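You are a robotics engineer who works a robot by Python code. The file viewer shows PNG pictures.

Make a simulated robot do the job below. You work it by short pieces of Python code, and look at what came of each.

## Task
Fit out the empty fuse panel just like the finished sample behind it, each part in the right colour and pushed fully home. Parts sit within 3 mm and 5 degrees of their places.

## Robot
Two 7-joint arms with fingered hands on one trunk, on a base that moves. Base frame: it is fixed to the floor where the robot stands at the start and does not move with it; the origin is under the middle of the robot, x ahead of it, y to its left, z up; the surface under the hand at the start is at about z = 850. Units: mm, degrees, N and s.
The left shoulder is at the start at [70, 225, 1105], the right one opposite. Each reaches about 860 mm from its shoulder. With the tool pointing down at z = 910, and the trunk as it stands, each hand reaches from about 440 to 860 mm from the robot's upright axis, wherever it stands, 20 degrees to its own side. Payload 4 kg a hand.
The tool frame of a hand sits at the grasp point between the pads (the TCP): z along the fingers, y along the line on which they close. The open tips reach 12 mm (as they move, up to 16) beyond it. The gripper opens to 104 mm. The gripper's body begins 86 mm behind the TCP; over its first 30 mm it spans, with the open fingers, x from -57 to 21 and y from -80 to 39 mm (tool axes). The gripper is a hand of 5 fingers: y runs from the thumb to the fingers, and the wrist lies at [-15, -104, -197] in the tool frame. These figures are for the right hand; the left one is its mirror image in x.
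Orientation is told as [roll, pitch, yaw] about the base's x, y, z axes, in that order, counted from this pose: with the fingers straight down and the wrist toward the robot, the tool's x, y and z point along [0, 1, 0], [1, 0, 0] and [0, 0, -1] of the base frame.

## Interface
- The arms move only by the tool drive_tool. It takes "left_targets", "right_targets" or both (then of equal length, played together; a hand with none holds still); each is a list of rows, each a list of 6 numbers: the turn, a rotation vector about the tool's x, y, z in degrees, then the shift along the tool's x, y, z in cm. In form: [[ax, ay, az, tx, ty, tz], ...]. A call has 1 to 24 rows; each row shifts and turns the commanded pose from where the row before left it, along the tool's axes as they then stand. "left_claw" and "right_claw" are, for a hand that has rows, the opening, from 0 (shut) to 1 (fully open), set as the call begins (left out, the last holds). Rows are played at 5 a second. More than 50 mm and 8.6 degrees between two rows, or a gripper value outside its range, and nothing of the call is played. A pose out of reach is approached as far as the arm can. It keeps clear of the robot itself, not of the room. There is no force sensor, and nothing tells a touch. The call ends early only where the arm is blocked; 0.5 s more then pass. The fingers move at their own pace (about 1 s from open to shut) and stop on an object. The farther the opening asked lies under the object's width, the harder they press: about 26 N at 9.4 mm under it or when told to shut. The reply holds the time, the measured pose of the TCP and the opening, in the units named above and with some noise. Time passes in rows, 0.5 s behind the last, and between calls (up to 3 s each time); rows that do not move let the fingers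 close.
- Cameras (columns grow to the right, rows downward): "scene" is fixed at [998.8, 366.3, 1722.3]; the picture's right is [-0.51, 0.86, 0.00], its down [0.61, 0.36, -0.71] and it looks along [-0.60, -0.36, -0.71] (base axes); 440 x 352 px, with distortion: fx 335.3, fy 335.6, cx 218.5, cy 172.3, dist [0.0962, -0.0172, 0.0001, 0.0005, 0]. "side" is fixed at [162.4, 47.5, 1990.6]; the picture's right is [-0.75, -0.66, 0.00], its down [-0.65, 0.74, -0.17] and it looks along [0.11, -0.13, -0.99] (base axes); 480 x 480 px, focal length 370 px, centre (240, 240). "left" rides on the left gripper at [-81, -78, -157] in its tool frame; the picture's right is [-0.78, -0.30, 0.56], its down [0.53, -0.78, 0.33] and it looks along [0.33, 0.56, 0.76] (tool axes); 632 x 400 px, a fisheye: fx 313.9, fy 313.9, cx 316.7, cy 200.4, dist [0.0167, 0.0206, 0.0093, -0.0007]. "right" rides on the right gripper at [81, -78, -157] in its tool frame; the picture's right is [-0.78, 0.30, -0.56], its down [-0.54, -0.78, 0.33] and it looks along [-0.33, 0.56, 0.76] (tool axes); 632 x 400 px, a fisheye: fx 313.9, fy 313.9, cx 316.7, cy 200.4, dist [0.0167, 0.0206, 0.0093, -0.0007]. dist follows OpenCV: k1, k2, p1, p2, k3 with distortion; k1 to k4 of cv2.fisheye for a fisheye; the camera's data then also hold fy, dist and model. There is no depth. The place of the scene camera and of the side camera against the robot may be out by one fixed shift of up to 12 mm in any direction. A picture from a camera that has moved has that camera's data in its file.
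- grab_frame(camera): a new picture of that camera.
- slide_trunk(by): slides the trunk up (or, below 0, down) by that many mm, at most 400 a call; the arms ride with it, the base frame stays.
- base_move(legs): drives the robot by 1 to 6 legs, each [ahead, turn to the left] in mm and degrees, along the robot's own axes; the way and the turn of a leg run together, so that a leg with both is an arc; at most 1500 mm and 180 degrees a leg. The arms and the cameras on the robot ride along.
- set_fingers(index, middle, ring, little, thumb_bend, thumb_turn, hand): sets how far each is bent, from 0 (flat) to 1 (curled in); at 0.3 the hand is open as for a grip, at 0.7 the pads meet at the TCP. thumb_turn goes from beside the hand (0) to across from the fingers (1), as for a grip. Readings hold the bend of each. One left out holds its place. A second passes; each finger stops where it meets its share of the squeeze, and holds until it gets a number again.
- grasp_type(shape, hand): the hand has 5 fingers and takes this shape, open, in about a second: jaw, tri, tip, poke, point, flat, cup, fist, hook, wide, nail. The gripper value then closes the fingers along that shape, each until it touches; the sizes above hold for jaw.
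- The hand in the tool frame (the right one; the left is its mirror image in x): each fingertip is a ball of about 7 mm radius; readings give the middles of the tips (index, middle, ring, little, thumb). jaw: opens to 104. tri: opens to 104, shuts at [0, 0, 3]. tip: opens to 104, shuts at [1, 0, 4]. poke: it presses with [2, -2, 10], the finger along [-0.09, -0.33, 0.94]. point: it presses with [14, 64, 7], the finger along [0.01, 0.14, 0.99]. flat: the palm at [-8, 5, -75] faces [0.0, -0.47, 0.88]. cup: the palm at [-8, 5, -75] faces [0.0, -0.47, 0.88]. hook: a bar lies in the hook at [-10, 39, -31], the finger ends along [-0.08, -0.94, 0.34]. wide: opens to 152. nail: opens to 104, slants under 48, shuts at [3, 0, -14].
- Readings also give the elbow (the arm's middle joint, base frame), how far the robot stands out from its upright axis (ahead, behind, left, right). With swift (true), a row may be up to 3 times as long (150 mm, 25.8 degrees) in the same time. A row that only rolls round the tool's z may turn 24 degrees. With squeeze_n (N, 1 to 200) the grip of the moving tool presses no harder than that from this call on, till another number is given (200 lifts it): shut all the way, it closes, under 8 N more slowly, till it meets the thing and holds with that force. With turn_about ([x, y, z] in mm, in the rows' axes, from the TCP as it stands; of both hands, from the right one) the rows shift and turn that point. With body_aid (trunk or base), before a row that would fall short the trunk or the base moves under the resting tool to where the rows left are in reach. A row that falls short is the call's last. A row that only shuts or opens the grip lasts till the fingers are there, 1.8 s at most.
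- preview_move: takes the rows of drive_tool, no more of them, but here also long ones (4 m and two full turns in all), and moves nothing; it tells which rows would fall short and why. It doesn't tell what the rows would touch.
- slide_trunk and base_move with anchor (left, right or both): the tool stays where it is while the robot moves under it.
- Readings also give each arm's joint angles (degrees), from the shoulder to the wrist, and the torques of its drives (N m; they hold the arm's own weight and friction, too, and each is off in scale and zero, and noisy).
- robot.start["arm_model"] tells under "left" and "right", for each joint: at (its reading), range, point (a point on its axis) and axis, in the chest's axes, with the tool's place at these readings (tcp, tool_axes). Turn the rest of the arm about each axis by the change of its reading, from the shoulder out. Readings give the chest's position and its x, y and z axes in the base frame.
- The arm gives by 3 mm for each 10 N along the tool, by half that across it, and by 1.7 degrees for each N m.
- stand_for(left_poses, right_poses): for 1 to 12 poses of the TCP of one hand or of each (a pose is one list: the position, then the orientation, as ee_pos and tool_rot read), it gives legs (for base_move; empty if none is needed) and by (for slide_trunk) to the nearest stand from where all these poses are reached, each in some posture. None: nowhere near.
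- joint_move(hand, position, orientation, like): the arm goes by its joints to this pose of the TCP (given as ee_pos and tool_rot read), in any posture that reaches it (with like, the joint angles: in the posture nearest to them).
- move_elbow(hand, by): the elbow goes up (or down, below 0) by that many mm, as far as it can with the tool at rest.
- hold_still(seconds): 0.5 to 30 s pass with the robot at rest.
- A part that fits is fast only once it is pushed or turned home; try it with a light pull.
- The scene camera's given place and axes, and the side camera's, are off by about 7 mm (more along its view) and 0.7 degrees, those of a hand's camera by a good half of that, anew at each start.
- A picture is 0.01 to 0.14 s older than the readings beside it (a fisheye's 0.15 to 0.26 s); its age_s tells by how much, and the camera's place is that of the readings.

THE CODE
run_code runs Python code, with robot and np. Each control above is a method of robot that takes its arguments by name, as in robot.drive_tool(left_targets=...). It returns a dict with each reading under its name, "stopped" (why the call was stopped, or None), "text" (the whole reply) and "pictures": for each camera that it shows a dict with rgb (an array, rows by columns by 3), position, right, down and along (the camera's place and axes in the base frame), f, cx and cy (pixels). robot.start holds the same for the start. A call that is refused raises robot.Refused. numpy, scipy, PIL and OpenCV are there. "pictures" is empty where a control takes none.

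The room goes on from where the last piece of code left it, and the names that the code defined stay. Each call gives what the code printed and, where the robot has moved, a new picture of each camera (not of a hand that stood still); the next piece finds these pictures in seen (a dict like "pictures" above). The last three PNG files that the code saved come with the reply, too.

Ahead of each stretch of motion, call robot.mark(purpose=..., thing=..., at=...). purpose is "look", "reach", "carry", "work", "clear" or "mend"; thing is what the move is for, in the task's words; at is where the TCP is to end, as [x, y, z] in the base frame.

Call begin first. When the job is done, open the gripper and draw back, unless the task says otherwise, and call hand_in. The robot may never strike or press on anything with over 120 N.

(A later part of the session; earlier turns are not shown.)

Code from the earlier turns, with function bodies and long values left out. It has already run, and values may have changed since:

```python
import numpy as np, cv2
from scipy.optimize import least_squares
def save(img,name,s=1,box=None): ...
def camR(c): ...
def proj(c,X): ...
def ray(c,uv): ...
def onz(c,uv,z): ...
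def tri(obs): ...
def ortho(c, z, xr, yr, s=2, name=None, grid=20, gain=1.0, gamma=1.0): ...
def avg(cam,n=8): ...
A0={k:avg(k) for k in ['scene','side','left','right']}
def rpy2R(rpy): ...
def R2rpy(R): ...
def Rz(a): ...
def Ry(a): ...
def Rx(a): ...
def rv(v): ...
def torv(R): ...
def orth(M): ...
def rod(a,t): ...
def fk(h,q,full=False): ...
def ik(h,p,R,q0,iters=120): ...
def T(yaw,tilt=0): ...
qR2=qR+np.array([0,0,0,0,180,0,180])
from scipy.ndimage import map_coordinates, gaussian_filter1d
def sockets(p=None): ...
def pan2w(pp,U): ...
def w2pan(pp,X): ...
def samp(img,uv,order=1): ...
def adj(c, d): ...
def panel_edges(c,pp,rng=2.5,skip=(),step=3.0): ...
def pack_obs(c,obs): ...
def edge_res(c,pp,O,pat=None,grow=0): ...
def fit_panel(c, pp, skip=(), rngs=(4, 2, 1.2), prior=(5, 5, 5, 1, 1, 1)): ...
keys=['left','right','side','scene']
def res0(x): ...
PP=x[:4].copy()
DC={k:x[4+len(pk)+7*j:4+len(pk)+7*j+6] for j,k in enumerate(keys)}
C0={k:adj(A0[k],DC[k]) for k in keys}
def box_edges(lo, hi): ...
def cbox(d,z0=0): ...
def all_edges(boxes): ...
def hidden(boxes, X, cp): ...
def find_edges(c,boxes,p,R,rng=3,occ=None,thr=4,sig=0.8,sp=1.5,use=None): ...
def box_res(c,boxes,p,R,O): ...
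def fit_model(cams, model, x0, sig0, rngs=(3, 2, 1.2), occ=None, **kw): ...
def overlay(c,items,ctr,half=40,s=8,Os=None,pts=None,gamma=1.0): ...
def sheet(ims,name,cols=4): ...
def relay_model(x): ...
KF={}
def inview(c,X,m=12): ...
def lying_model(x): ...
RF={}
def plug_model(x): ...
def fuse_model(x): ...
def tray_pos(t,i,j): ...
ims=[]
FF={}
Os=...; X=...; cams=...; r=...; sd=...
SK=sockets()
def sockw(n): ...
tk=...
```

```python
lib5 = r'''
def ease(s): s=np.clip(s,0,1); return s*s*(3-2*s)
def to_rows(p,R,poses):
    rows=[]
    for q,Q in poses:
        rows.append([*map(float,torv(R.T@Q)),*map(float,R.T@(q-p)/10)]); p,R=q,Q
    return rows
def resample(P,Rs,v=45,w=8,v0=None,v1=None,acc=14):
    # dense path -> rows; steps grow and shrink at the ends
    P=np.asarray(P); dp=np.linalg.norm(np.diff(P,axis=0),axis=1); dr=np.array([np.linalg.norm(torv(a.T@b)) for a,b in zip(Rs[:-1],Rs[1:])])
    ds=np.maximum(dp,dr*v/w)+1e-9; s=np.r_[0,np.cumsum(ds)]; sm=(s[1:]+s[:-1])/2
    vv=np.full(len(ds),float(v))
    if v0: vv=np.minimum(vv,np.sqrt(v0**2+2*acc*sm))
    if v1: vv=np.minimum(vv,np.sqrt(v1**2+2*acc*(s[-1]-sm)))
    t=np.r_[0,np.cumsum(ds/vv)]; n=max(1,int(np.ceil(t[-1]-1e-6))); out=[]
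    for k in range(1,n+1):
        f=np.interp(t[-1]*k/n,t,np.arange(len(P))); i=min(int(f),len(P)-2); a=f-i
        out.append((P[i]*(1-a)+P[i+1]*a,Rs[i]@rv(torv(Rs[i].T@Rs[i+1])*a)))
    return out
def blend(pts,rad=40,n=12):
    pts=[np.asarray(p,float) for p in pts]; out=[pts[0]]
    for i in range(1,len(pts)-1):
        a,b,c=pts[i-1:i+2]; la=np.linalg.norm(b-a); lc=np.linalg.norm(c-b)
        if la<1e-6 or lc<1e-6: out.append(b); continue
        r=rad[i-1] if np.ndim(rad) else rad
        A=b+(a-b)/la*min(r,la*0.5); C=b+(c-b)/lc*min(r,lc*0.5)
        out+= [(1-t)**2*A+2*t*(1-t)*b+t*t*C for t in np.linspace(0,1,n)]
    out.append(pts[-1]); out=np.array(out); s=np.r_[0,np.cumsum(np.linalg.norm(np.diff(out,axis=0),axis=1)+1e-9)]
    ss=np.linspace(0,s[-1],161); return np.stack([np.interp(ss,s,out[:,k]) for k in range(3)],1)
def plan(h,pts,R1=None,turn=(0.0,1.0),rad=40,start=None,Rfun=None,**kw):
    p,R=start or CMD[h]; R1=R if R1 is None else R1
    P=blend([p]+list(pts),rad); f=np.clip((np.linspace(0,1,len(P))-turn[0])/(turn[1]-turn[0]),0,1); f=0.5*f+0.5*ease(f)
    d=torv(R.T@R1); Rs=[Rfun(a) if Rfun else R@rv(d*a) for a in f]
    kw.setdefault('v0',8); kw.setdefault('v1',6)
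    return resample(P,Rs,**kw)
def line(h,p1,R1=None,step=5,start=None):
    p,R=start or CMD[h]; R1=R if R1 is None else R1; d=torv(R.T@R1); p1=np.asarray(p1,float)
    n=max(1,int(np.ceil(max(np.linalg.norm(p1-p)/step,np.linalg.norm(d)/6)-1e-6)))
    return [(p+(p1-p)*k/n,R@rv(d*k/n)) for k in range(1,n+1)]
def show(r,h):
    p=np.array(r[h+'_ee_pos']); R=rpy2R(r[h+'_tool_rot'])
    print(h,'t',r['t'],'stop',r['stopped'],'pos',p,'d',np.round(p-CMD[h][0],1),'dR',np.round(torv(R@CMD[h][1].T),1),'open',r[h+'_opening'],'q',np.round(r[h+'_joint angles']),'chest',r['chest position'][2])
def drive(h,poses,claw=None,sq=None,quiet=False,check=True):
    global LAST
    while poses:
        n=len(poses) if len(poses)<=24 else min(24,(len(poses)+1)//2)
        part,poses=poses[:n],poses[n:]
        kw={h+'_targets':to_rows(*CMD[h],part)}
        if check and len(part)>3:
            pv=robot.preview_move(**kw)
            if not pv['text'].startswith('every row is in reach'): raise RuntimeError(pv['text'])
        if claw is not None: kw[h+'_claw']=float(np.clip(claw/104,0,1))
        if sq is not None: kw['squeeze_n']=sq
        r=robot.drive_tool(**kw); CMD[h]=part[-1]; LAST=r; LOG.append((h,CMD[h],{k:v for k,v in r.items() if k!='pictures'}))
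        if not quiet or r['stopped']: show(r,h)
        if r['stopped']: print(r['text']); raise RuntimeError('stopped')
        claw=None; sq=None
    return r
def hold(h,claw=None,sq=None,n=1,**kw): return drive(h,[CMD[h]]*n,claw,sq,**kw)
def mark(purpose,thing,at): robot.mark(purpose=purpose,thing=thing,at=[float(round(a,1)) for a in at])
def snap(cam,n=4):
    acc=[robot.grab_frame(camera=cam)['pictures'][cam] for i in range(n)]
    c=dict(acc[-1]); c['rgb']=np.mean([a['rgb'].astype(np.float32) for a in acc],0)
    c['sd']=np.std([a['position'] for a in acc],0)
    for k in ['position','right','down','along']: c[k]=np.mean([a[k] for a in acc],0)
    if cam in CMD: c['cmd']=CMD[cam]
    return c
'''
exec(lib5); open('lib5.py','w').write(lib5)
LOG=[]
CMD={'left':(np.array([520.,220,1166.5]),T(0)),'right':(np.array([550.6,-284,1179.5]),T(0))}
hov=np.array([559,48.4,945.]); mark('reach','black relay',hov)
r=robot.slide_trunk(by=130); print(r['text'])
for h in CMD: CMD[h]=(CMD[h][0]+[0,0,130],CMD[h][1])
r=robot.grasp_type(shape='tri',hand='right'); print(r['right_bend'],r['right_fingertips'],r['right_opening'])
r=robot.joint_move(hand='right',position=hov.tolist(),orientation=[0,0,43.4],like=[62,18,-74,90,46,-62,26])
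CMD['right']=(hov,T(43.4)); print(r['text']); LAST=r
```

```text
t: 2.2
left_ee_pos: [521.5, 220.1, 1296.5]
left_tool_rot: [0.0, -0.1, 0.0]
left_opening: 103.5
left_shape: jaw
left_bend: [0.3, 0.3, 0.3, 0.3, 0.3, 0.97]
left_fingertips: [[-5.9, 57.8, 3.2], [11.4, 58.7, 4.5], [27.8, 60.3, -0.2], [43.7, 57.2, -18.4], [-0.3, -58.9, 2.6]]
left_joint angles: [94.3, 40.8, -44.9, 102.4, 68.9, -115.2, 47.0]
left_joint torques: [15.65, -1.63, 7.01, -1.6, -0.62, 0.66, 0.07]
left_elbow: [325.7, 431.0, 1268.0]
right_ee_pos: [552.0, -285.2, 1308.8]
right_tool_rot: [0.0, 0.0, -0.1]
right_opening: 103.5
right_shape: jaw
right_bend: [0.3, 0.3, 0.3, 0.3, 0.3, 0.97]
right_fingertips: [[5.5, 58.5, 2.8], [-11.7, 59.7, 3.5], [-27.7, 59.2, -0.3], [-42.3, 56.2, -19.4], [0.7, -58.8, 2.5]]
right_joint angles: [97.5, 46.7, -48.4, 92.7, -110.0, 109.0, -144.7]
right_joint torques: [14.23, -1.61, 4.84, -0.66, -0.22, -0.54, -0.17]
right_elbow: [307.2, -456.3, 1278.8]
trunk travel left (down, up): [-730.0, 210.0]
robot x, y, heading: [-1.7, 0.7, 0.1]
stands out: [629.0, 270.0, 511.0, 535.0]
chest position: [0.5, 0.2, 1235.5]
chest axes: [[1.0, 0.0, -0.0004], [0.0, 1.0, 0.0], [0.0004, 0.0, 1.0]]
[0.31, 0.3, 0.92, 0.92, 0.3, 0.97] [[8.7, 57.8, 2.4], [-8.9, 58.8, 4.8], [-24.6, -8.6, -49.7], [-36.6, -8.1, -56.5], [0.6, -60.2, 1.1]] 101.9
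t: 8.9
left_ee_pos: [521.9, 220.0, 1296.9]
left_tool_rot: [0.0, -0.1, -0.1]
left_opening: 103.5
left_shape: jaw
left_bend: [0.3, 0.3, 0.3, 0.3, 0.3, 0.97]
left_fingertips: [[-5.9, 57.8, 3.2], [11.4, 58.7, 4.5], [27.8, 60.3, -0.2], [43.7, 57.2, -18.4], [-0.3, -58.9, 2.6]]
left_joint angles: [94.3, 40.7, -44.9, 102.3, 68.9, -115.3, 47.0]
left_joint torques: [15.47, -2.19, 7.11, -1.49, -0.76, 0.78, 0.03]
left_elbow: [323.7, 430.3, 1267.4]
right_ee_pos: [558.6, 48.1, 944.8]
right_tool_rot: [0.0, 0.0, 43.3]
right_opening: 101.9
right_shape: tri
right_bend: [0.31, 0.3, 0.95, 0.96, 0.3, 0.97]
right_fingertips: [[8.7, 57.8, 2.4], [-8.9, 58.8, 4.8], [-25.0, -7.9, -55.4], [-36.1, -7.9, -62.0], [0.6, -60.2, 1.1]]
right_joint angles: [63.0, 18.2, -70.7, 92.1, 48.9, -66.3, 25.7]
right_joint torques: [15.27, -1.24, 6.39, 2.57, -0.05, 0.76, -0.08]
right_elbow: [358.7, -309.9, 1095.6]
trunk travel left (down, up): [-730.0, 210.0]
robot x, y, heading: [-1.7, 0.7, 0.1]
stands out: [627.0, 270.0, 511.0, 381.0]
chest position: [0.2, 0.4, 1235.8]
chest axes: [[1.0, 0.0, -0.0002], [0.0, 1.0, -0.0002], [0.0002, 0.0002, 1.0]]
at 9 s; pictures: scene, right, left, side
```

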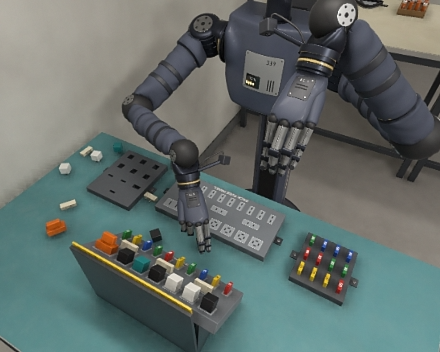

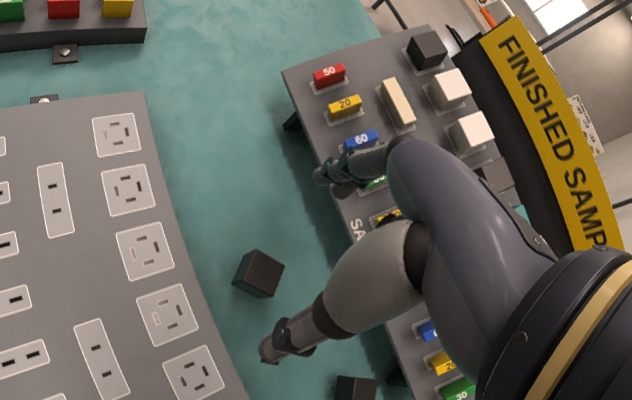

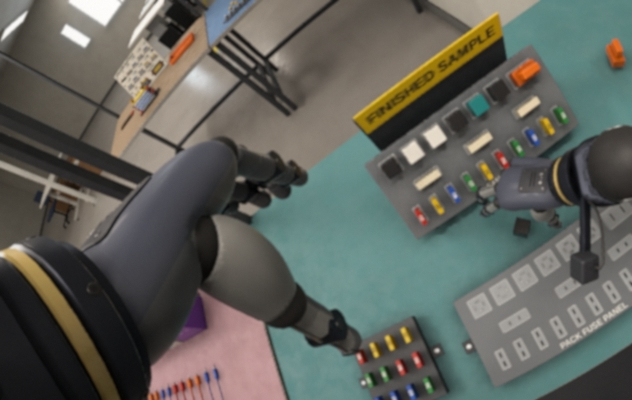

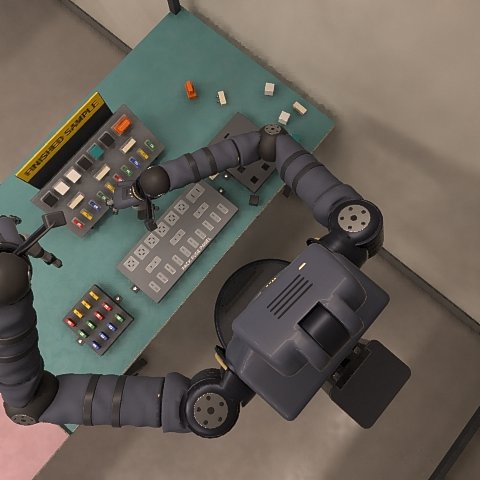

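```python
lib6 = r'''
def tool_from_cam(c,h):
    # tool pose that the camera's given place implies
    Rt=camR(c).T@MOUNT[h][1]; return np.asarray(c['position'])-Rt@MOUNT[h][0],Rt
def add_view(c,cam,skip=()):
    d,O,r=fit_panel(adj(c,DC[cam]),PP,skip,rngs=(3,1.5,1.2),prior=(3,3,3,.5,.5,.5))
    if d is None: print('no panel'); return None
    v=dict(c={k:x for k,x in c.items() if k!='rgb'},cam=cam,O=O)
    # information form of this view's pose
    c1=adj(adj(c,DC[cam]),d)
    f=lambda x: edge_res(adj(c1,x),PP,O,grow=x[6])/0.3
    r0=f(np.zeros(7)); w=1/np.sqrt(1+(r0/1.0)**2); J=np.array([(f(np.eye(7)[k]*1e-3)-r0)/1e-3 for k in range(7)]).T*w[:,None]*0.5
    H=J.T@J; H[6,6]+=25; Hs=H[:6,:6]-np.outer(H[:6,6],H[6,:6])/H[6,6]
    v['L']=np.linalg.cholesky(Hs+1e-6*np.eye(6)).T; v['pc']=w2pan(PP,c1['position']); v['Rc']=camR(c1)@Rz(PP[3])
    VIEWS.append(v); print('view',cam,'n',len(r),'med',round(float(np.median(abs(r))),3),'d',np.round(d,2),[list(SK)[i] for i in np.unique(O['i'])])
    return c1
def cam_delta(c1,c2):
    R=camR(c1); return np.r_[R@(np.asarray(c2['position'])-c1['position']),torv(R@camR(c2).T)]
def view_cam(v,pp):
    M=v['Rc']@Rz(pp[3]).T; return dict(position=pan2w(pp,v['pc']),right=M[0],down=M[1],along=M[2])
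def bundle(sp=0.5,sr=0.08,verbose=True):
    global PP
    ks=['left','right','side','scene']
    Ws=[]
    for v in VIEWS:
        S=np.linalg.inv(v['L'].T@v['L'])
        if v['cam'] in CMD: S=S+np.diag([sp**2]*3+[sr**2]*3)
        Ws.append(np.linalg.cholesky(np.linalg.inv(S)).T)
    def f(x):
        R=[]
        for v,W in zip(VIEWS,Ws):
            j=ks.index(v['cam']); R.append(W@cam_delta(view_cam(v,x[:4]),adj(v['c'],x[4+6*j:10+6*j])))
        for j in range(4): R.append(x[4+6*j:10+6*j]/np.array((2.5,2.5,3,.3,.3,.3) if j<2 else (7,7,9,.45,.45,.45)))
        return np.concatenate(R)
    s=least_squares(f,np.r_[PP,np.concatenate([DC[k] for k in ks])],loss='soft_l1',f_scale=2); x=s.x
    sd=np.sqrt(np.diag(np.linalg.inv(s.jac.T@s.jac)))
    PP=x[:4].copy()
    for j,k in enumerate(ks): DC[k]=x[4+6*j:10+6*j].copy()
    if verbose:
        print('PP',np.round(PP,2),np.round(sd[:4],2),'cost',round(s.cost,1),len(VIEWS))
        for j,k in enumerate(ks[:2]): print(k,np.round(DC[k],2),np.round(sd[4+6*j:10+6*j],2))
'''
exec(lib6); open('lib6.py','w').write(lib6)
MOUNT={'right':(np.array([81,-78,-157.]),orth([[-0.7767,0.2956,-0.5561],[-0.5336,-0.7779,0.3318],[-0.3345,0.5546,0.7619]])),
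       'left':(np.array([-81,-78,-157.]),orth([[-0.7767,-0.2956,0.5561],[0.5336,-0.7779,0.3318],[0.3345,0.5546,0.7619]]))}
VIEWS=[]
for k in keys: add_view(A0[k],k)
c=snap('right'); print(c['sd'],c['position'],tool_from_cam(c,'right')[0],R2rpy(tool_from_cam(c,'right')[1])); add_view(c,'right')
cl=snap('left'); print(cl['sd'],tool_from_cam(cl,'left')[0],R2rpy(tool_from_cam(cl,'left')[1])); add_view(cl,'left')
print(seen['right']['position'],seen['left']['position'],cl['position'])
bundle()
cr=adj(c,DC['right'])
A1={k:snap(k,8) for k in ['side','scene']}
C0={k:adj(A0[k],DC[k]) for k in keys}
d,O,r=fit_panel(cr,PP); print(d)
X,sd,Os,r=fit_model([adj(cr,d),C0['left'],C0['scene'],C0['side']],relay_model,KF['Ka'],[5,5,5,10,1,2]); print(np.round(X,1),np.round(sd,2),r)
sheet([overlay(adj(cr,d),[relay_model(X)],X[:3]-[0,0,12],50,7,Os[0])],'a.png')
ortho(adj(cr,d),PP[2],(400,520),(-30,220),6,'b.png',grid=10)
```

```text
view left n 453 med 0.036 d [ 0.2   0.07 -0.24  0.02 -0.04  0.    0.22] ['F0', 'F1', 'F2', 'F3', 'F4', 'F5', 'R0', 'R1', 'K0', 'K1', 'K2', 'K3', 'K4', 'K5', 'P']
view right n 191 med 0.05 d [ 0.04 -0.95  0.3  -0.09 -0.03 -0.08 -0.01] ['F8', 'F9', 'R2', 'K4', 'K5', 'P']
view side n 641 med 0.109 d [ 1.08  0.07  0.23  0.   -0.05  0.    0.14] ['F0', 'F1', 'F2', 'F3', 'F4', 'F5', 'F6', 'F7', 'F8', 'F9', 'R0', 'R1', 'R2', 'K0', 'K1', 'K2', 'K3', 'K4', 'K5', 'P']
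view scene n 592 med 0.078 d [-0.11  0.28  0.18  0.01  0.   -0.01  0.11] ['F0', 'F1', 'F2', 'F3', 'F4', 'F5', 'F6', 'F7', 'F8', 'F9', 'R0', 'R1', 'R2', 'K0', 'K1', 'K2', 'K3', 'K4', 'K5', 'P']
[0. 0. 0.] [ 446.5   53.8 1102.8] [559.12012701  48.79116679 946.00198157] [-0.05582004 -0.09020334 43.49784628]
view right n 283 med 0.099 d [ 3.51 -0.18  2.54 -0.4  -0.07 -0.2  -0.42] ['F1', 'F2', 'F3', 'F4', 'R0', 'R1', 'K0', 'K1', 'K2', 'K3', 'K4']
[0. 0. 0.] [ 520.30331793  219.28309425 1296.23916755] [ 0.02645571 -0.07464374 -0.21161452]
view left n 488 med 0.045 d [ 0.61 -1.03 -1.07 -0.08 -0.1  -0.03  0.26] ['F0', 'F1', 'F2', 'F3', 'F4', 'F5', 'F6', 'F7', 'R0', 'R1', 'R2', 'K0', 'K1', 'K2', 'K3', 'K4', 'K5', 'P']
[ 446.5   53.8 1102.8] [ 441.8  138.5 1453.1] [ 441.8  138.5 1453.1]
PP [377.87  27.71 878.68   1.33] [1.39 1.37 2.14 0.18] cost 8.9 6
left [ 0.47  3.51 -3.35 -0.29 -0.04  0.38] [1.71 1.99 2.23 0.19 0.18 0.17]
right [ 2.27  0.41  2.42 -0.2   0.13 -0.24] [1.75 1.54 2.05 0.18 0.18 0.16]
[ 0.02068    -0.75377441  0.00611498 -0.20461882  0.07399329 -0.14552945
 -0.42492774]
[555.1  47.8 889.2  43.6  26.8  26.4] [0.25 0.06 0.52 0.36 0.12 0.44] 0.20393905758886338
at 9 s; pictures: a.png, b.png
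```

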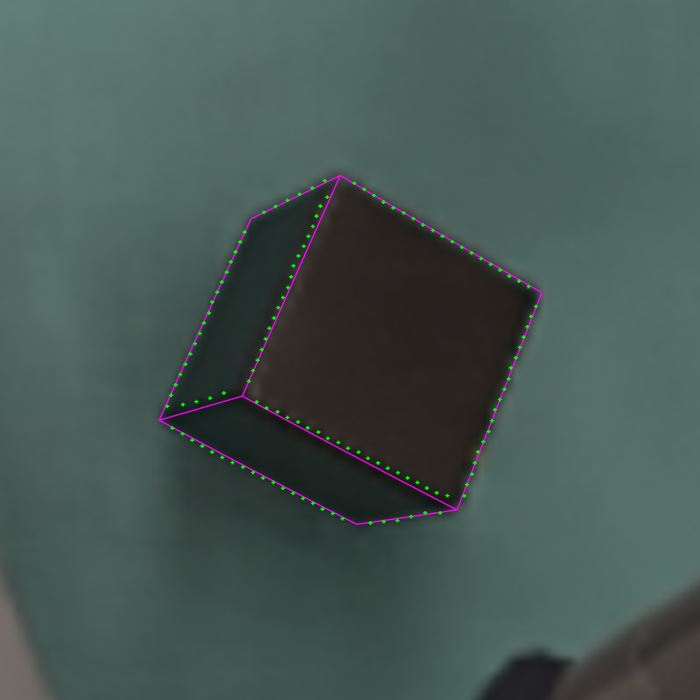

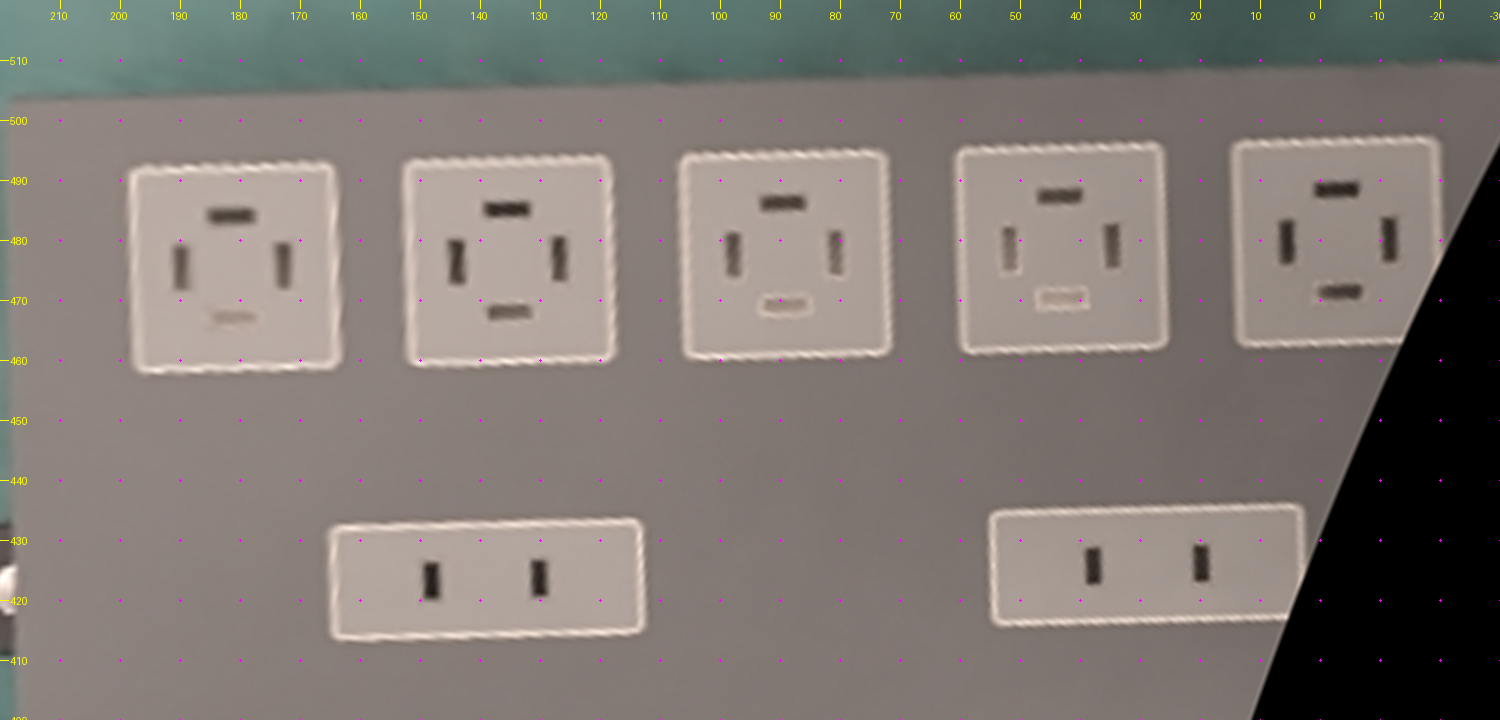

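```python
lib4b = r'''
RHO=[1.5]
def edge_pts(c,boxes,p,R,ei,s):
    E=all_edges(boxes); A=np.array([e[0] for e in E])[ei]; B=np.array([e[1] for e in E])[ei]; n1=np.array([e[2] for e in E])[ei]; n2=np.array([e[3] for e in E])[ei]
    rho=RHO[0]; X=A+s[:,None]*(B-A)-rho*(n1+n2); cp=R.T@(np.asarray(c['position'])-p); v=cp-X
    a=(v*n1).sum(1); b=(v*n2).sum(1); sil=np.minimum(a,b)<0; L=np.hypot(a,b)
    n=np.where(sil[:,None],(np.abs(b)[:,None]*n1+np.abs(a)[:,None]*n2)/L[:,None],(n1+n2)*0.7071)
    return (X+rho*n)@R.T+p,sil
def find_edges(c,boxes,p,R,rng=3,occ=None,thr=4,sig=0.8,sp=1.5,use=None,inner=0.35):
    img=np.asarray(c['rgb'],np.float32); cp=R.T@(np.asarray(c['position'])-p); out=[]
    t=np.arange(-rng-2,rng+2.01,0.2); Hh,W=img.shape[:2]
    for ei,(A,B,n1,n2) in enumerate(all_edges(boxes)):
        if use is not None and ei not in use: continue
        v=cp-(A+B)/2; v/=np.linalg.norm(v); f1=n1@v; f2=n2@v
        if max(f1,f2)<0.02: continue
        sil=min(f1,f2)<0
        if not sil and (min(f1,f2)<0.12 or inner==0): continue
        a,b=proj(c,[R@A+p,R@B+p]); L=np.linalg.norm(b-a)
        if L<5: continue
        m=min(0.35,max(2.2/L,(RHO[0]+0.7)/np.linalg.norm(B-A))); ss=np.linspace(m,1-m,max(2,int(L*(1-2*m)/sp)))
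        X=A+ss[:,None]*(B-A); ok=~hidden(boxes,X,cp); Xw,_=edge_pts(c,boxes,p,R,np.full(len(ss),ei),ss)
        if occ is not None: ok&=~occ(c,Xw)
        uv=proj(c,Xw); tg=(b-a)/L; n=np.array([-tg[1],tg[0]])
        if (proj(c,R@((A+B)/2+0.5*(n1+n2))+p)-proj(c,R@((A+B)/2)+p))@n<0: n=-n
        for s,q,o in zip(ss,uv,ok):
            if not o or q.min()<rng+4 or q[0]>W-rng-5 or q[1]>Hh-rng-5: continue
            G=q+t[None,:,None]*n+np.array([-0.7,0,0.7])[:,None,None]*tg
            pr=samp(img,G).mean(0)
            d=np.linalg.norm(gaussian_filter1d(pr,sig/0.2,axis=0,order=1,mode='nearest'),axis=1)/0.2
            w=d*np.exp(-0.5*(t/(rng*1.0))**2)
            loc=[i for i in range(10,len(t)-10) if d[i]>=d[i-1] and d[i]>d[i+1]]
            if not loc: continue
            i=loc[int(np.argmax(w[loc]))]
            if d[i]<thr: continue
            k=0.5*(d[i-1]-d[i+1])/(d[i-1]-2*d[i]+d[i+1]-1e-9)
            out.append((ei,s,*(q+(t[i]+0.2*k)*n),*n,min(1,d[i]/12)*(1 if sil else inner)))
    return np.array(out).reshape(-1,7)
def box_res(c,boxes,p,R,O):
    if len(O)==0: return np.zeros(0)
    X,_=edge_pts(c,boxes,p,R,O[:,0].astype(int),O[:,1])
    return ((proj(c,X)-O[:,2:4])*O[:,4:6]).sum(1)*O[:,6]
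'''
exec(lib4b); open('lib4b.py','w').write(lib4b)
crp=adj(cr,d)
def relay_model_r(x):
    RHO[0]=x[6]; return relay_model(x)
X,sd,Os,r=fit_model([crp,C0['left'],adj(cl,DC['left']),C0['scene'],C0['side']],relay_model_r,[555.1,47.8,889.2,43.6,28,26,1.5],[5,5,5,10,.3,2,1]); print(np.round(X,2),np.round(sd,2),r)
im=overlay(crp,[relay_model(X)],np.array(LAST['right_ee_pos'])+[0,0,0],115,5,Os[0])
tp,tR=tool_from_cam(c,'right'); u0,v0=np.round(proj(crp,LAST['right_ee_pos'])).astype(int)-115
for f in LAST['right_fingertips']:
    W=tR@np.array(f)+tp; q=proj(cr,W); rr=7*313.9/np.linalg.norm(W-cr['position'])
    cv2.circle(im,tuple(np.round((q-[u0,v0]+0.5)*5).astype(int)),int(rr*5),(0,255,255),1,cv2.LINE_AA)
sheet([im],'a.png')
```

```text
[554.72  47.73 890.18  43.78  27.91  26.33   1.82] [0.24 0.06 0.55 0.37 0.24 0.52 0.51] 0.12777637402963948
at 9 s; pictures: a.png
```

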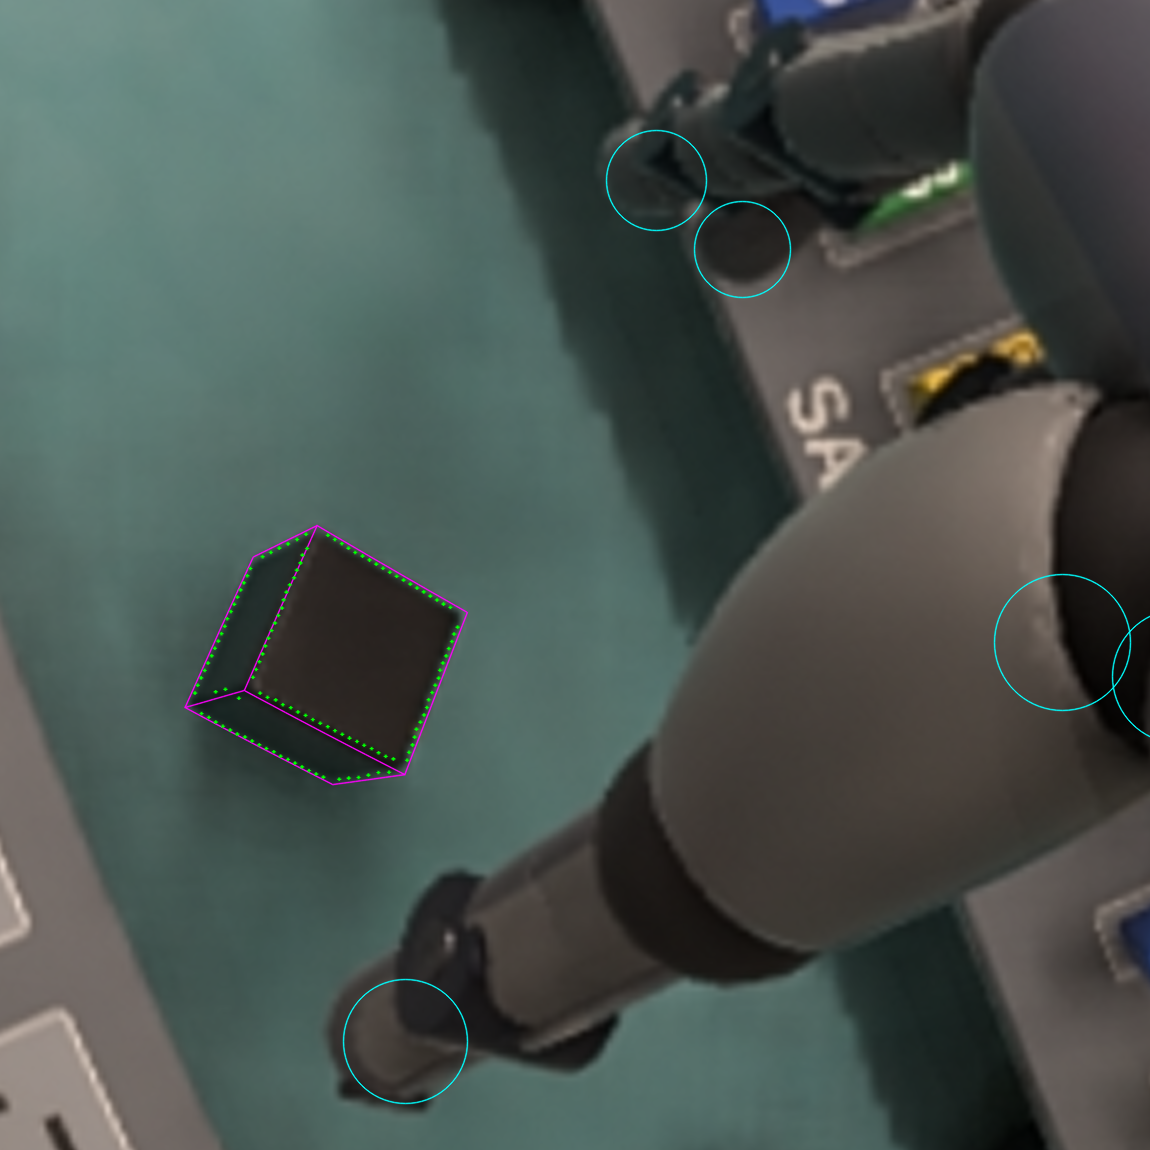

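```python
RHO[0]=1.8
KD=(28,28,26); KB=[cbox(KD)]   # origin: middle of the underside
g=np.array([554.8,47.9,889.]); mark('reach','black relay',g)
r=drive('right',plan('right',[g+[0,0,35],g],T(43.8),rad=15,v=16,v0=8,v1=5,acc=5),claw=46)
print(r['right_fingertips'],r['right_bend'])
c=snap('right'); print(tool_from_cam(c,'right')[0])
add_view(c,'right'); bundle()
cr=adj(c,DC['right']); d,O,rr=fit_panel(cr,PP,prior=(1,1,1,.2,.2,.2)); print(d); crp=adj(cr,d)
sheet([overlay(crp,[(KB,np.array([554.7,47.7,864]),Rz(43.8))],g,70,7,gamma=0.7)],'a.png')
```

```text
right t 10.4 stop None pos [554.3  48.8 889.9] d [-0.5  0.9  0.9] dR [-0.1  0.1  0.1] open 43.0 q [ 58.  18. -73.  89.  45. -61.  25.] chest 1235.8
[[9.1, 28.1, 4.7], [-9.6, 27.9, 4.1], [-24.9, -6.7, -56.3], [-36.0, -8.1, -63.3], [0.3, -28.0, 2.9]] [0.54, 0.54, 0.96, 0.97, 0.54, 1.0]
[554.63001874  49.05455625 891.60949912]
view right n 239 med 0.137 d [-0.54 -0.76 -0.15 -0.18  0.04 -0.07 -0.62] ['F3', 'F4', 'R0', 'R1', 'K0', 'K1', 'K2', 'K3', 'K4']
PP [377.88  27.8  878.65   1.32] [1.27 1.31 2.12 0.18] cost 9.5 7
left [ 0.44  3.54 -3.3  -0.28 -0.04  0.39] [1.69 1.95 2.21 0.19 0.18 0.17]
right [ 1.92 -0.    2.36 -0.26  0.16 -0.27] [1.65 1.46 1.97 0.16 0.16 0.15]
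[-0.22807268 -0.38664649 -0.04714359 -0.1173716   0.00993787 -0.02998913
 -0.61979765]
at 10 s; pictures: scene, right, side, a.png
```

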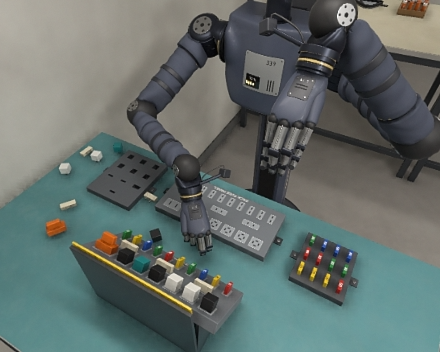

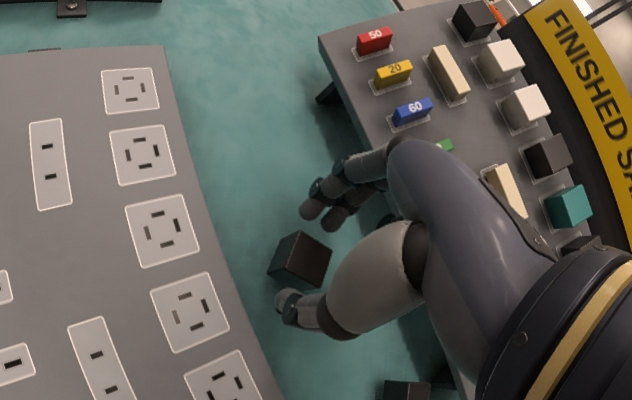

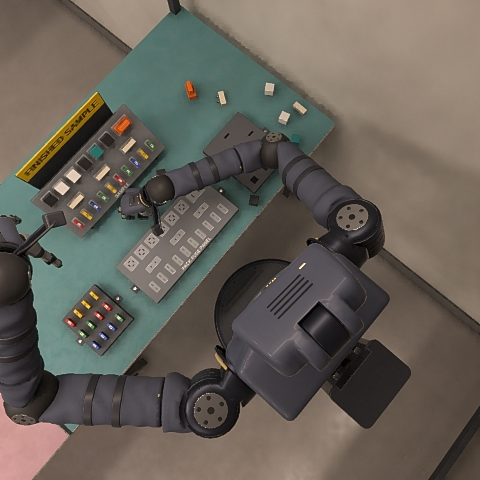

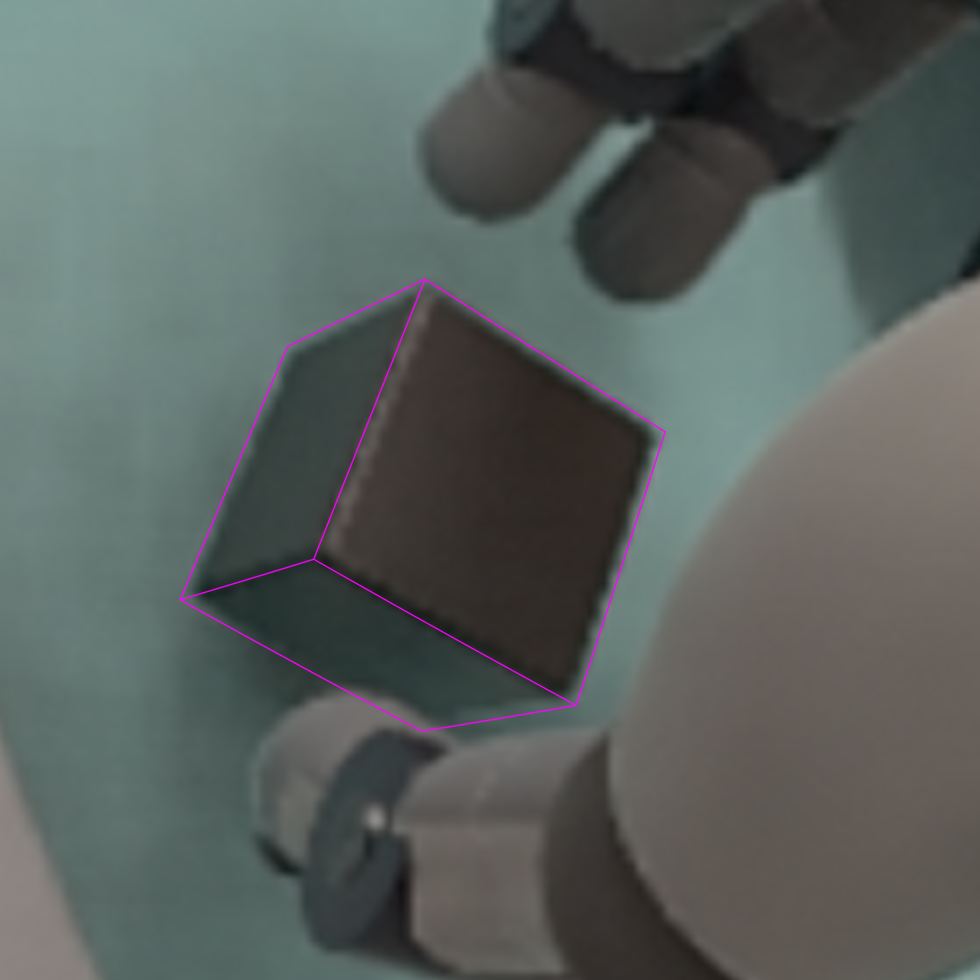

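```python
g=np.array([554.8,47.6,883.]); mark('reach','black relay',g)
drive('right',line('right',g,step=6))
r=hold('right',claw=0,sq=25); print(r['right_fingertips'],r['right_bend'])
q=robot.grab_frame(camera='right'); print(q['text'],q['taken'],q['pictures']['right']['age_s'])
q=robot.grab_frame(camera='right'); print(q['text'],q['taken'],q['pictures']['right']['age_s'])
c=snap('right'); print(tool_from_cam(c,'right')[0])
cr=adj(c,DC['right']); d,O,rr=fit_panel(cr,PP,prior=(1,1,1,.2,.2,.2)); print(d); crp=adj(cr,d)
sheet([overlay(crp,[(KB,np.array([554.7,47.7,864]),Rz(43.8))],g,70,7,gamma=0.7)],'a.png')
```

```text
right t 11.2 stop None pos [554.4  48.8 882.7] d [-0.4  1.2 -0.3] dR [ 0.   0.1 -0.1] open 45.8 q [ 57.  18. -73.  89.  44. -60.  24.] chest 1235.8
right t 12.9 stop None pos [554.4  48.9 882.8] d [-0.4  1.3 -0.2] dR [ 0.1  0.1 -0.1] open 21.2 q [ 57.  18. -73.  89.  44. -60.  24.] chest 1235.8
[[8.8, 18.1, 5.1], [-8.8, 17.8, 5.1], [-25.3, -6.1, -60.0], [-35.9, -6.9, -67.1], [-0.3, -19.1, 3.5]] [0.61, 0.62, 0.98, 0.99, 0.61, 1.0]
taken  0.217
taken  0.217
[554.57114196  49.81423778 883.84538502]
[ 0.93884996  0.06887794 -0.36380718 -0.07242137 -0.03580422 -0.0769149
 -0.64253903]
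at 13 s; pictures: scene, right, side, a.png
```

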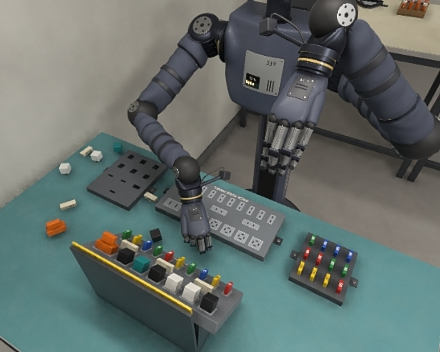

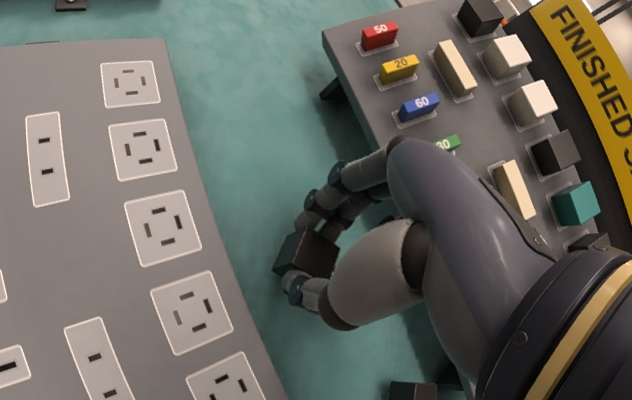

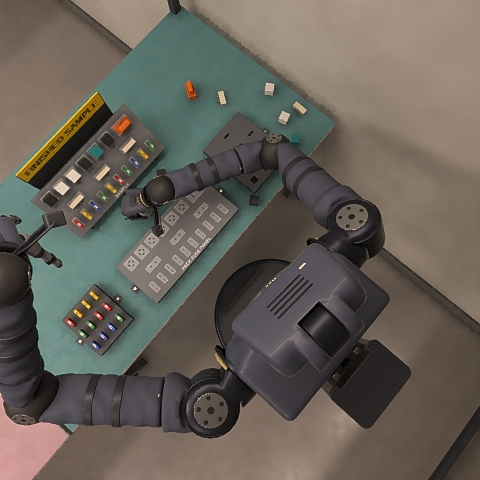

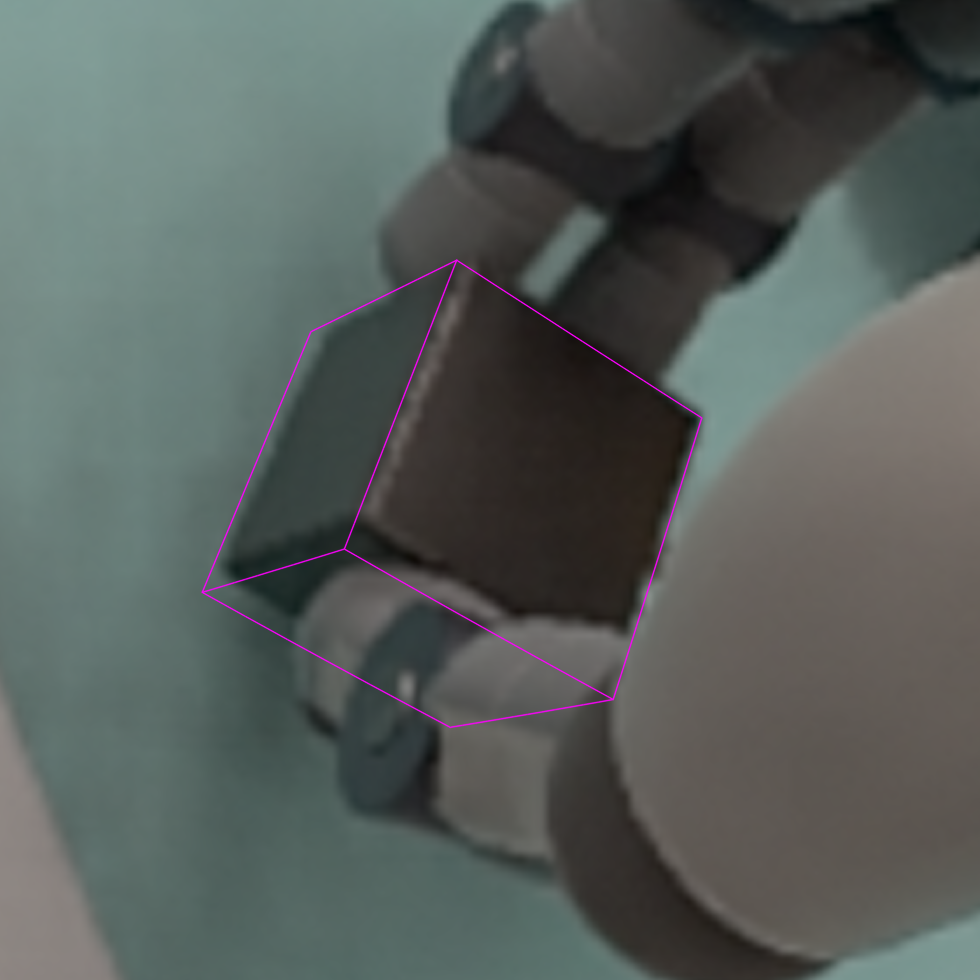

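```python
s=sockw('K0'); hv=s+[0,0,36.5]; mark('carry','black relay',hv)
p=CMD['right'][0]
r=drive('right',plan('right',[[p[0],p[1],945],[hv[0],hv[1],945],hv],T(PP[3]),turn=(0.15,0.9),rad=35,v=35))
print(r['right_fingertips'])
c=snap('right'); print(tool_from_cam(c,'right')[0])
add_view(c,'right',skip=('K0',)); bundle()
cr=adj(c,DC['right']); d,O,rr=fit_panel(cr,PP,skip=('K0',),prior=(1,1,1,.2,.2,.2)); print(d); crp=adj(cr,d)
sheet([overlay(crp,[(KB,hv-[0,0,19],Rz(PP[3]))],hv,70,7,gamma=0.7),overlay(crp,[],hv,70,7,gamma=0.7)],'a.png')
```

```text
right t 15.2 stop None pos [476.2 181.6 915.8] d [0.7 0.4 0.7] dR [-0.1 -0.  -0.1] open 6.7 q [ 64. -10. -86.  83.  27. -94.  87.] chest 1235.5
[[8.2, 9.9, 3.4], [-9.6, 4.8, 1.4], [-25.3, -6.1, -60.0], [-36.1, -8.2, -65.9], [1.0, -2.5, -0.1]]
[475.6272158  180.5271429  916.75536132]
view right n 181 med 0.159 d [-1.14  0.81 -1.03 -0.04  0.16  0.03 -0.17] ['F0', 'F1', 'R0', 'R1', 'K1', 'K2', 'K3', 'K4', 'K5']
PP [377.86  26.68 878.86   1.23] [0.87 0.88 2.11 0.12] cost 10.4 8
left [ 1.05  2.83 -3.66 -0.23  0.01  0.44] [1.61 1.68 2.14 0.16 0.17 0.15]
right [ 2.18  1.07  1.76 -0.3   0.3  -0.2 ] [1.39 1.1  1.71 0.14 0.09 0.1 ]
[-0.25764058  0.05152761 -0.04502558 -0.04199256  0.05005243  0.03710876
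 -0.17102554]
at 15 s; pictures: scene, right, side, a.png
```

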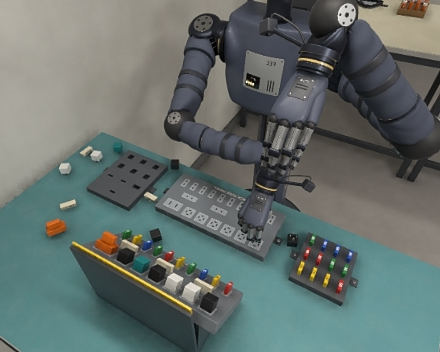

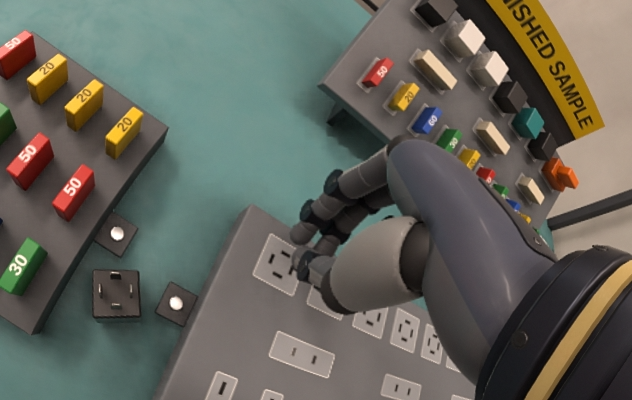

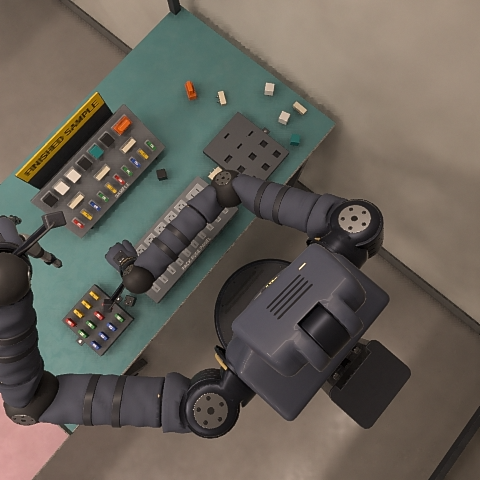

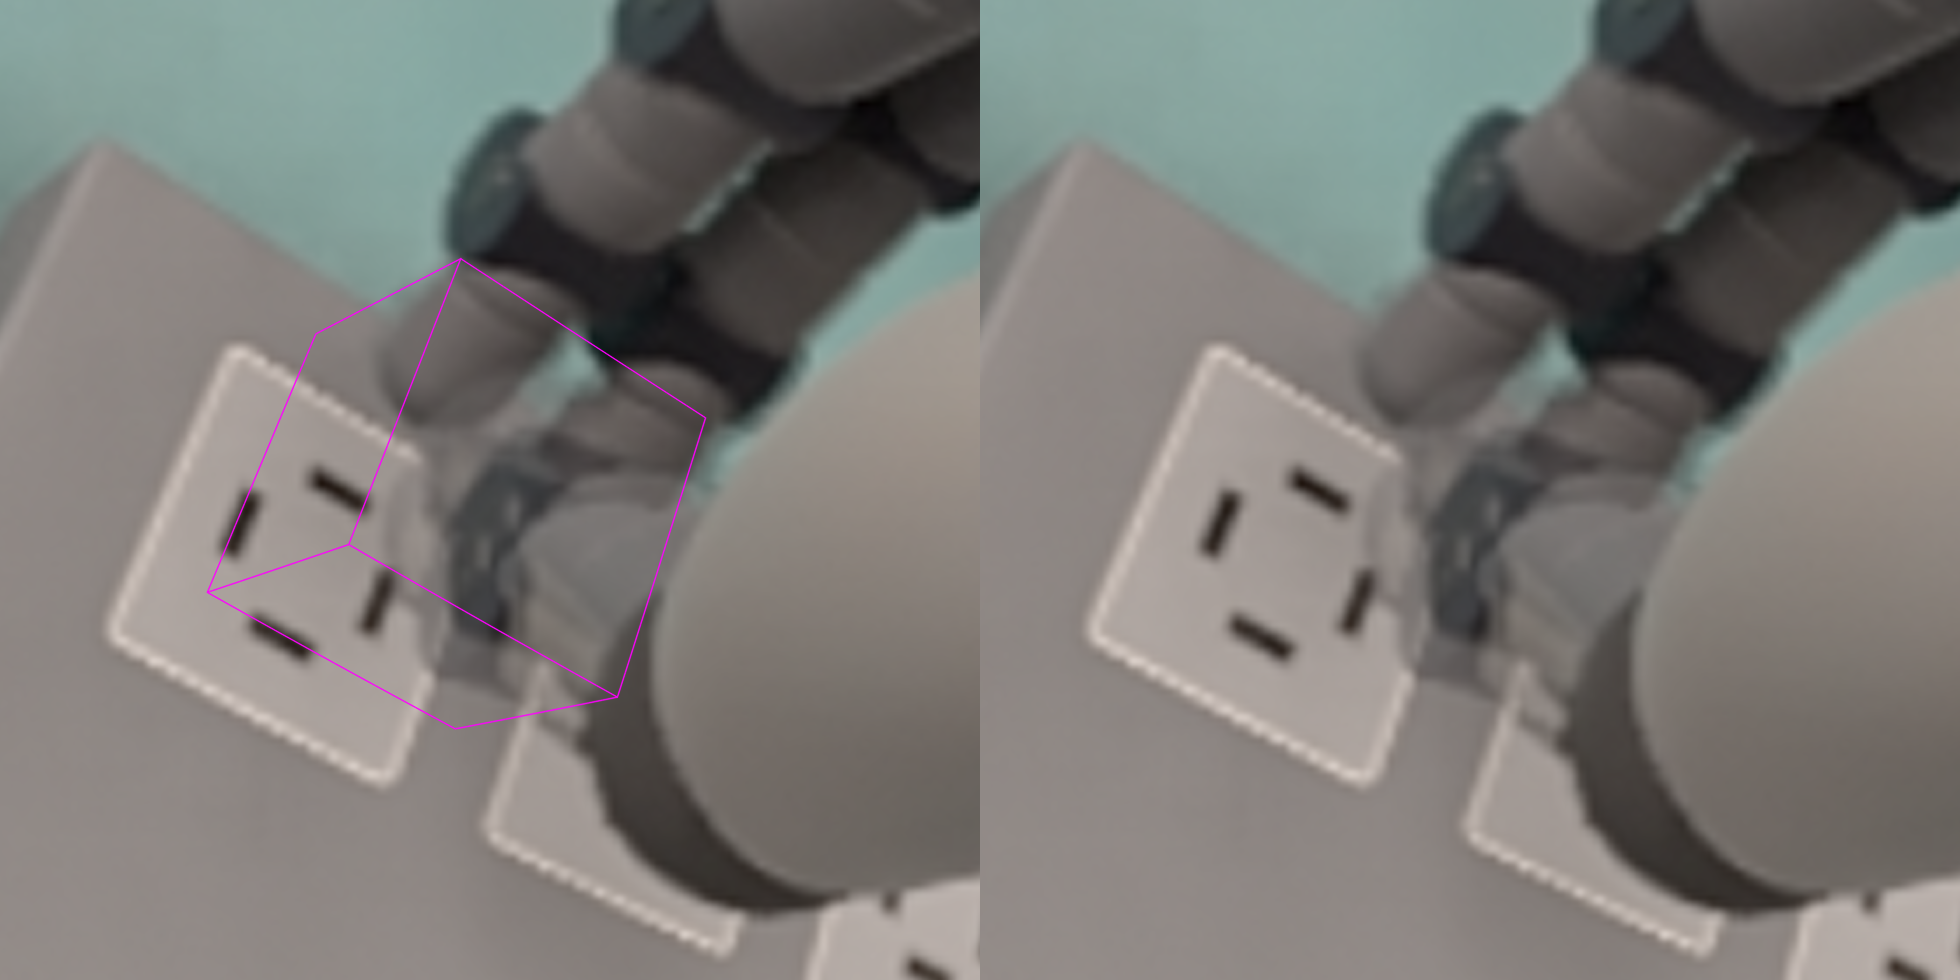

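```python
import os
print(os.listdir('.'), os.listdir('..'))
print(seen['right']['age_s'], r['text'])
fr=[robot.grab_frame(camera='right')['pictures']['right'] for i in range(3)]
print([f['age_s'] for f in fr])
c=snap('right'); cr=adj(c,DC['right']); d,O,rr=fit_panel(cr,PP,prior=(1,1,1,.2,.2,.2)); print(d); crp=adj(cr,d)
save(c['rgb'],'a.png',4,(40,170,380,400))
```

```text
['now.json', '.link', 'lib3.py', '.new', 'a.png', 'lib4.py', '.mark', 'lib4b.py', 'c.png', '.shown', 'lib6.py', 'lib.py', 'lib2.py', 'printed.txt', 'lib5.py', 'pics', 'b.png'] ['start0']
0.204 t: 15.2
left_ee_pos: [522.0, 219.6, 1296.9]
left_tool_rot: [0.0, -0.1, -0.1]
left_opening: 103.5
left_shape: jaw
left_bend: [0.3, 0.3, 0.3, 0.3, 0.3, 0.97]
left_fingertips: [[-5.9, 57.8, 3.2], [11.4, 58.7, 4.5], [27.8, 60.3, -0.2], [43.7, 57.2, -18.4], [-0.3, -58.9, 2.6]]
left_joint angles: [94.4, 40.7, -44.9, 102.3, 68.9, -115.3, 47.0]
left_joint torques: [15.29, -1.98, 6.72, -1.35, -0.76, 0.77, 0.0]
left_elbow: [325.2, 429.1, 1270.9]
right_ee_pos: [476.2, 181.6, 915.8]
right_tool_rot: [-0.1, 0.0, 1.2]
right_opening: 6.7
right_shape: tri
right_bend: [0.69, 0.71, 0.98, 0.99, 0.69, 1.0]
right_fingertips: [[8.2, 9.9, 3.4], [-9.6, 4.8, 1.4], [-25.3, -6.1, -60.0], [-36.1, -8.2, -65.9], [1.0, -2.5, -0.1]]
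right_joint angles: [64.5, -10.5, -86.5, 82.7, 26.8, -93.8, 87.3]
right_joint torques: [13.0, -3.49, 5.86, 2.5, -0.55, 0.09, -0.18]
right_elbow: [357.3, -146.4, 1095.4]
right joints allow a turn about the tool's z of: [20.0, -140.0]
trunk travel left (down, up): [-730.0, 210.0]
robot x, y, heading: [-1.7, 0.7, 0.1]
stands out: [598.0, 270.0, 511.0, 308.0]
chest position: [0.3, 0.2, 1235.5]
chest axes: [[1.0, -0.0001, -0.0003], [0.0001, 1.0, 0.0], [0.0003, 0.0, 1.0]]
[0.204, 0.204, 0.204]
[-0.49138678 -0.16358292 -0.40246286 -0.03519643  0.0400446   0.01609065
 -0.21171849]
at 15 s; pictures: a.png
```

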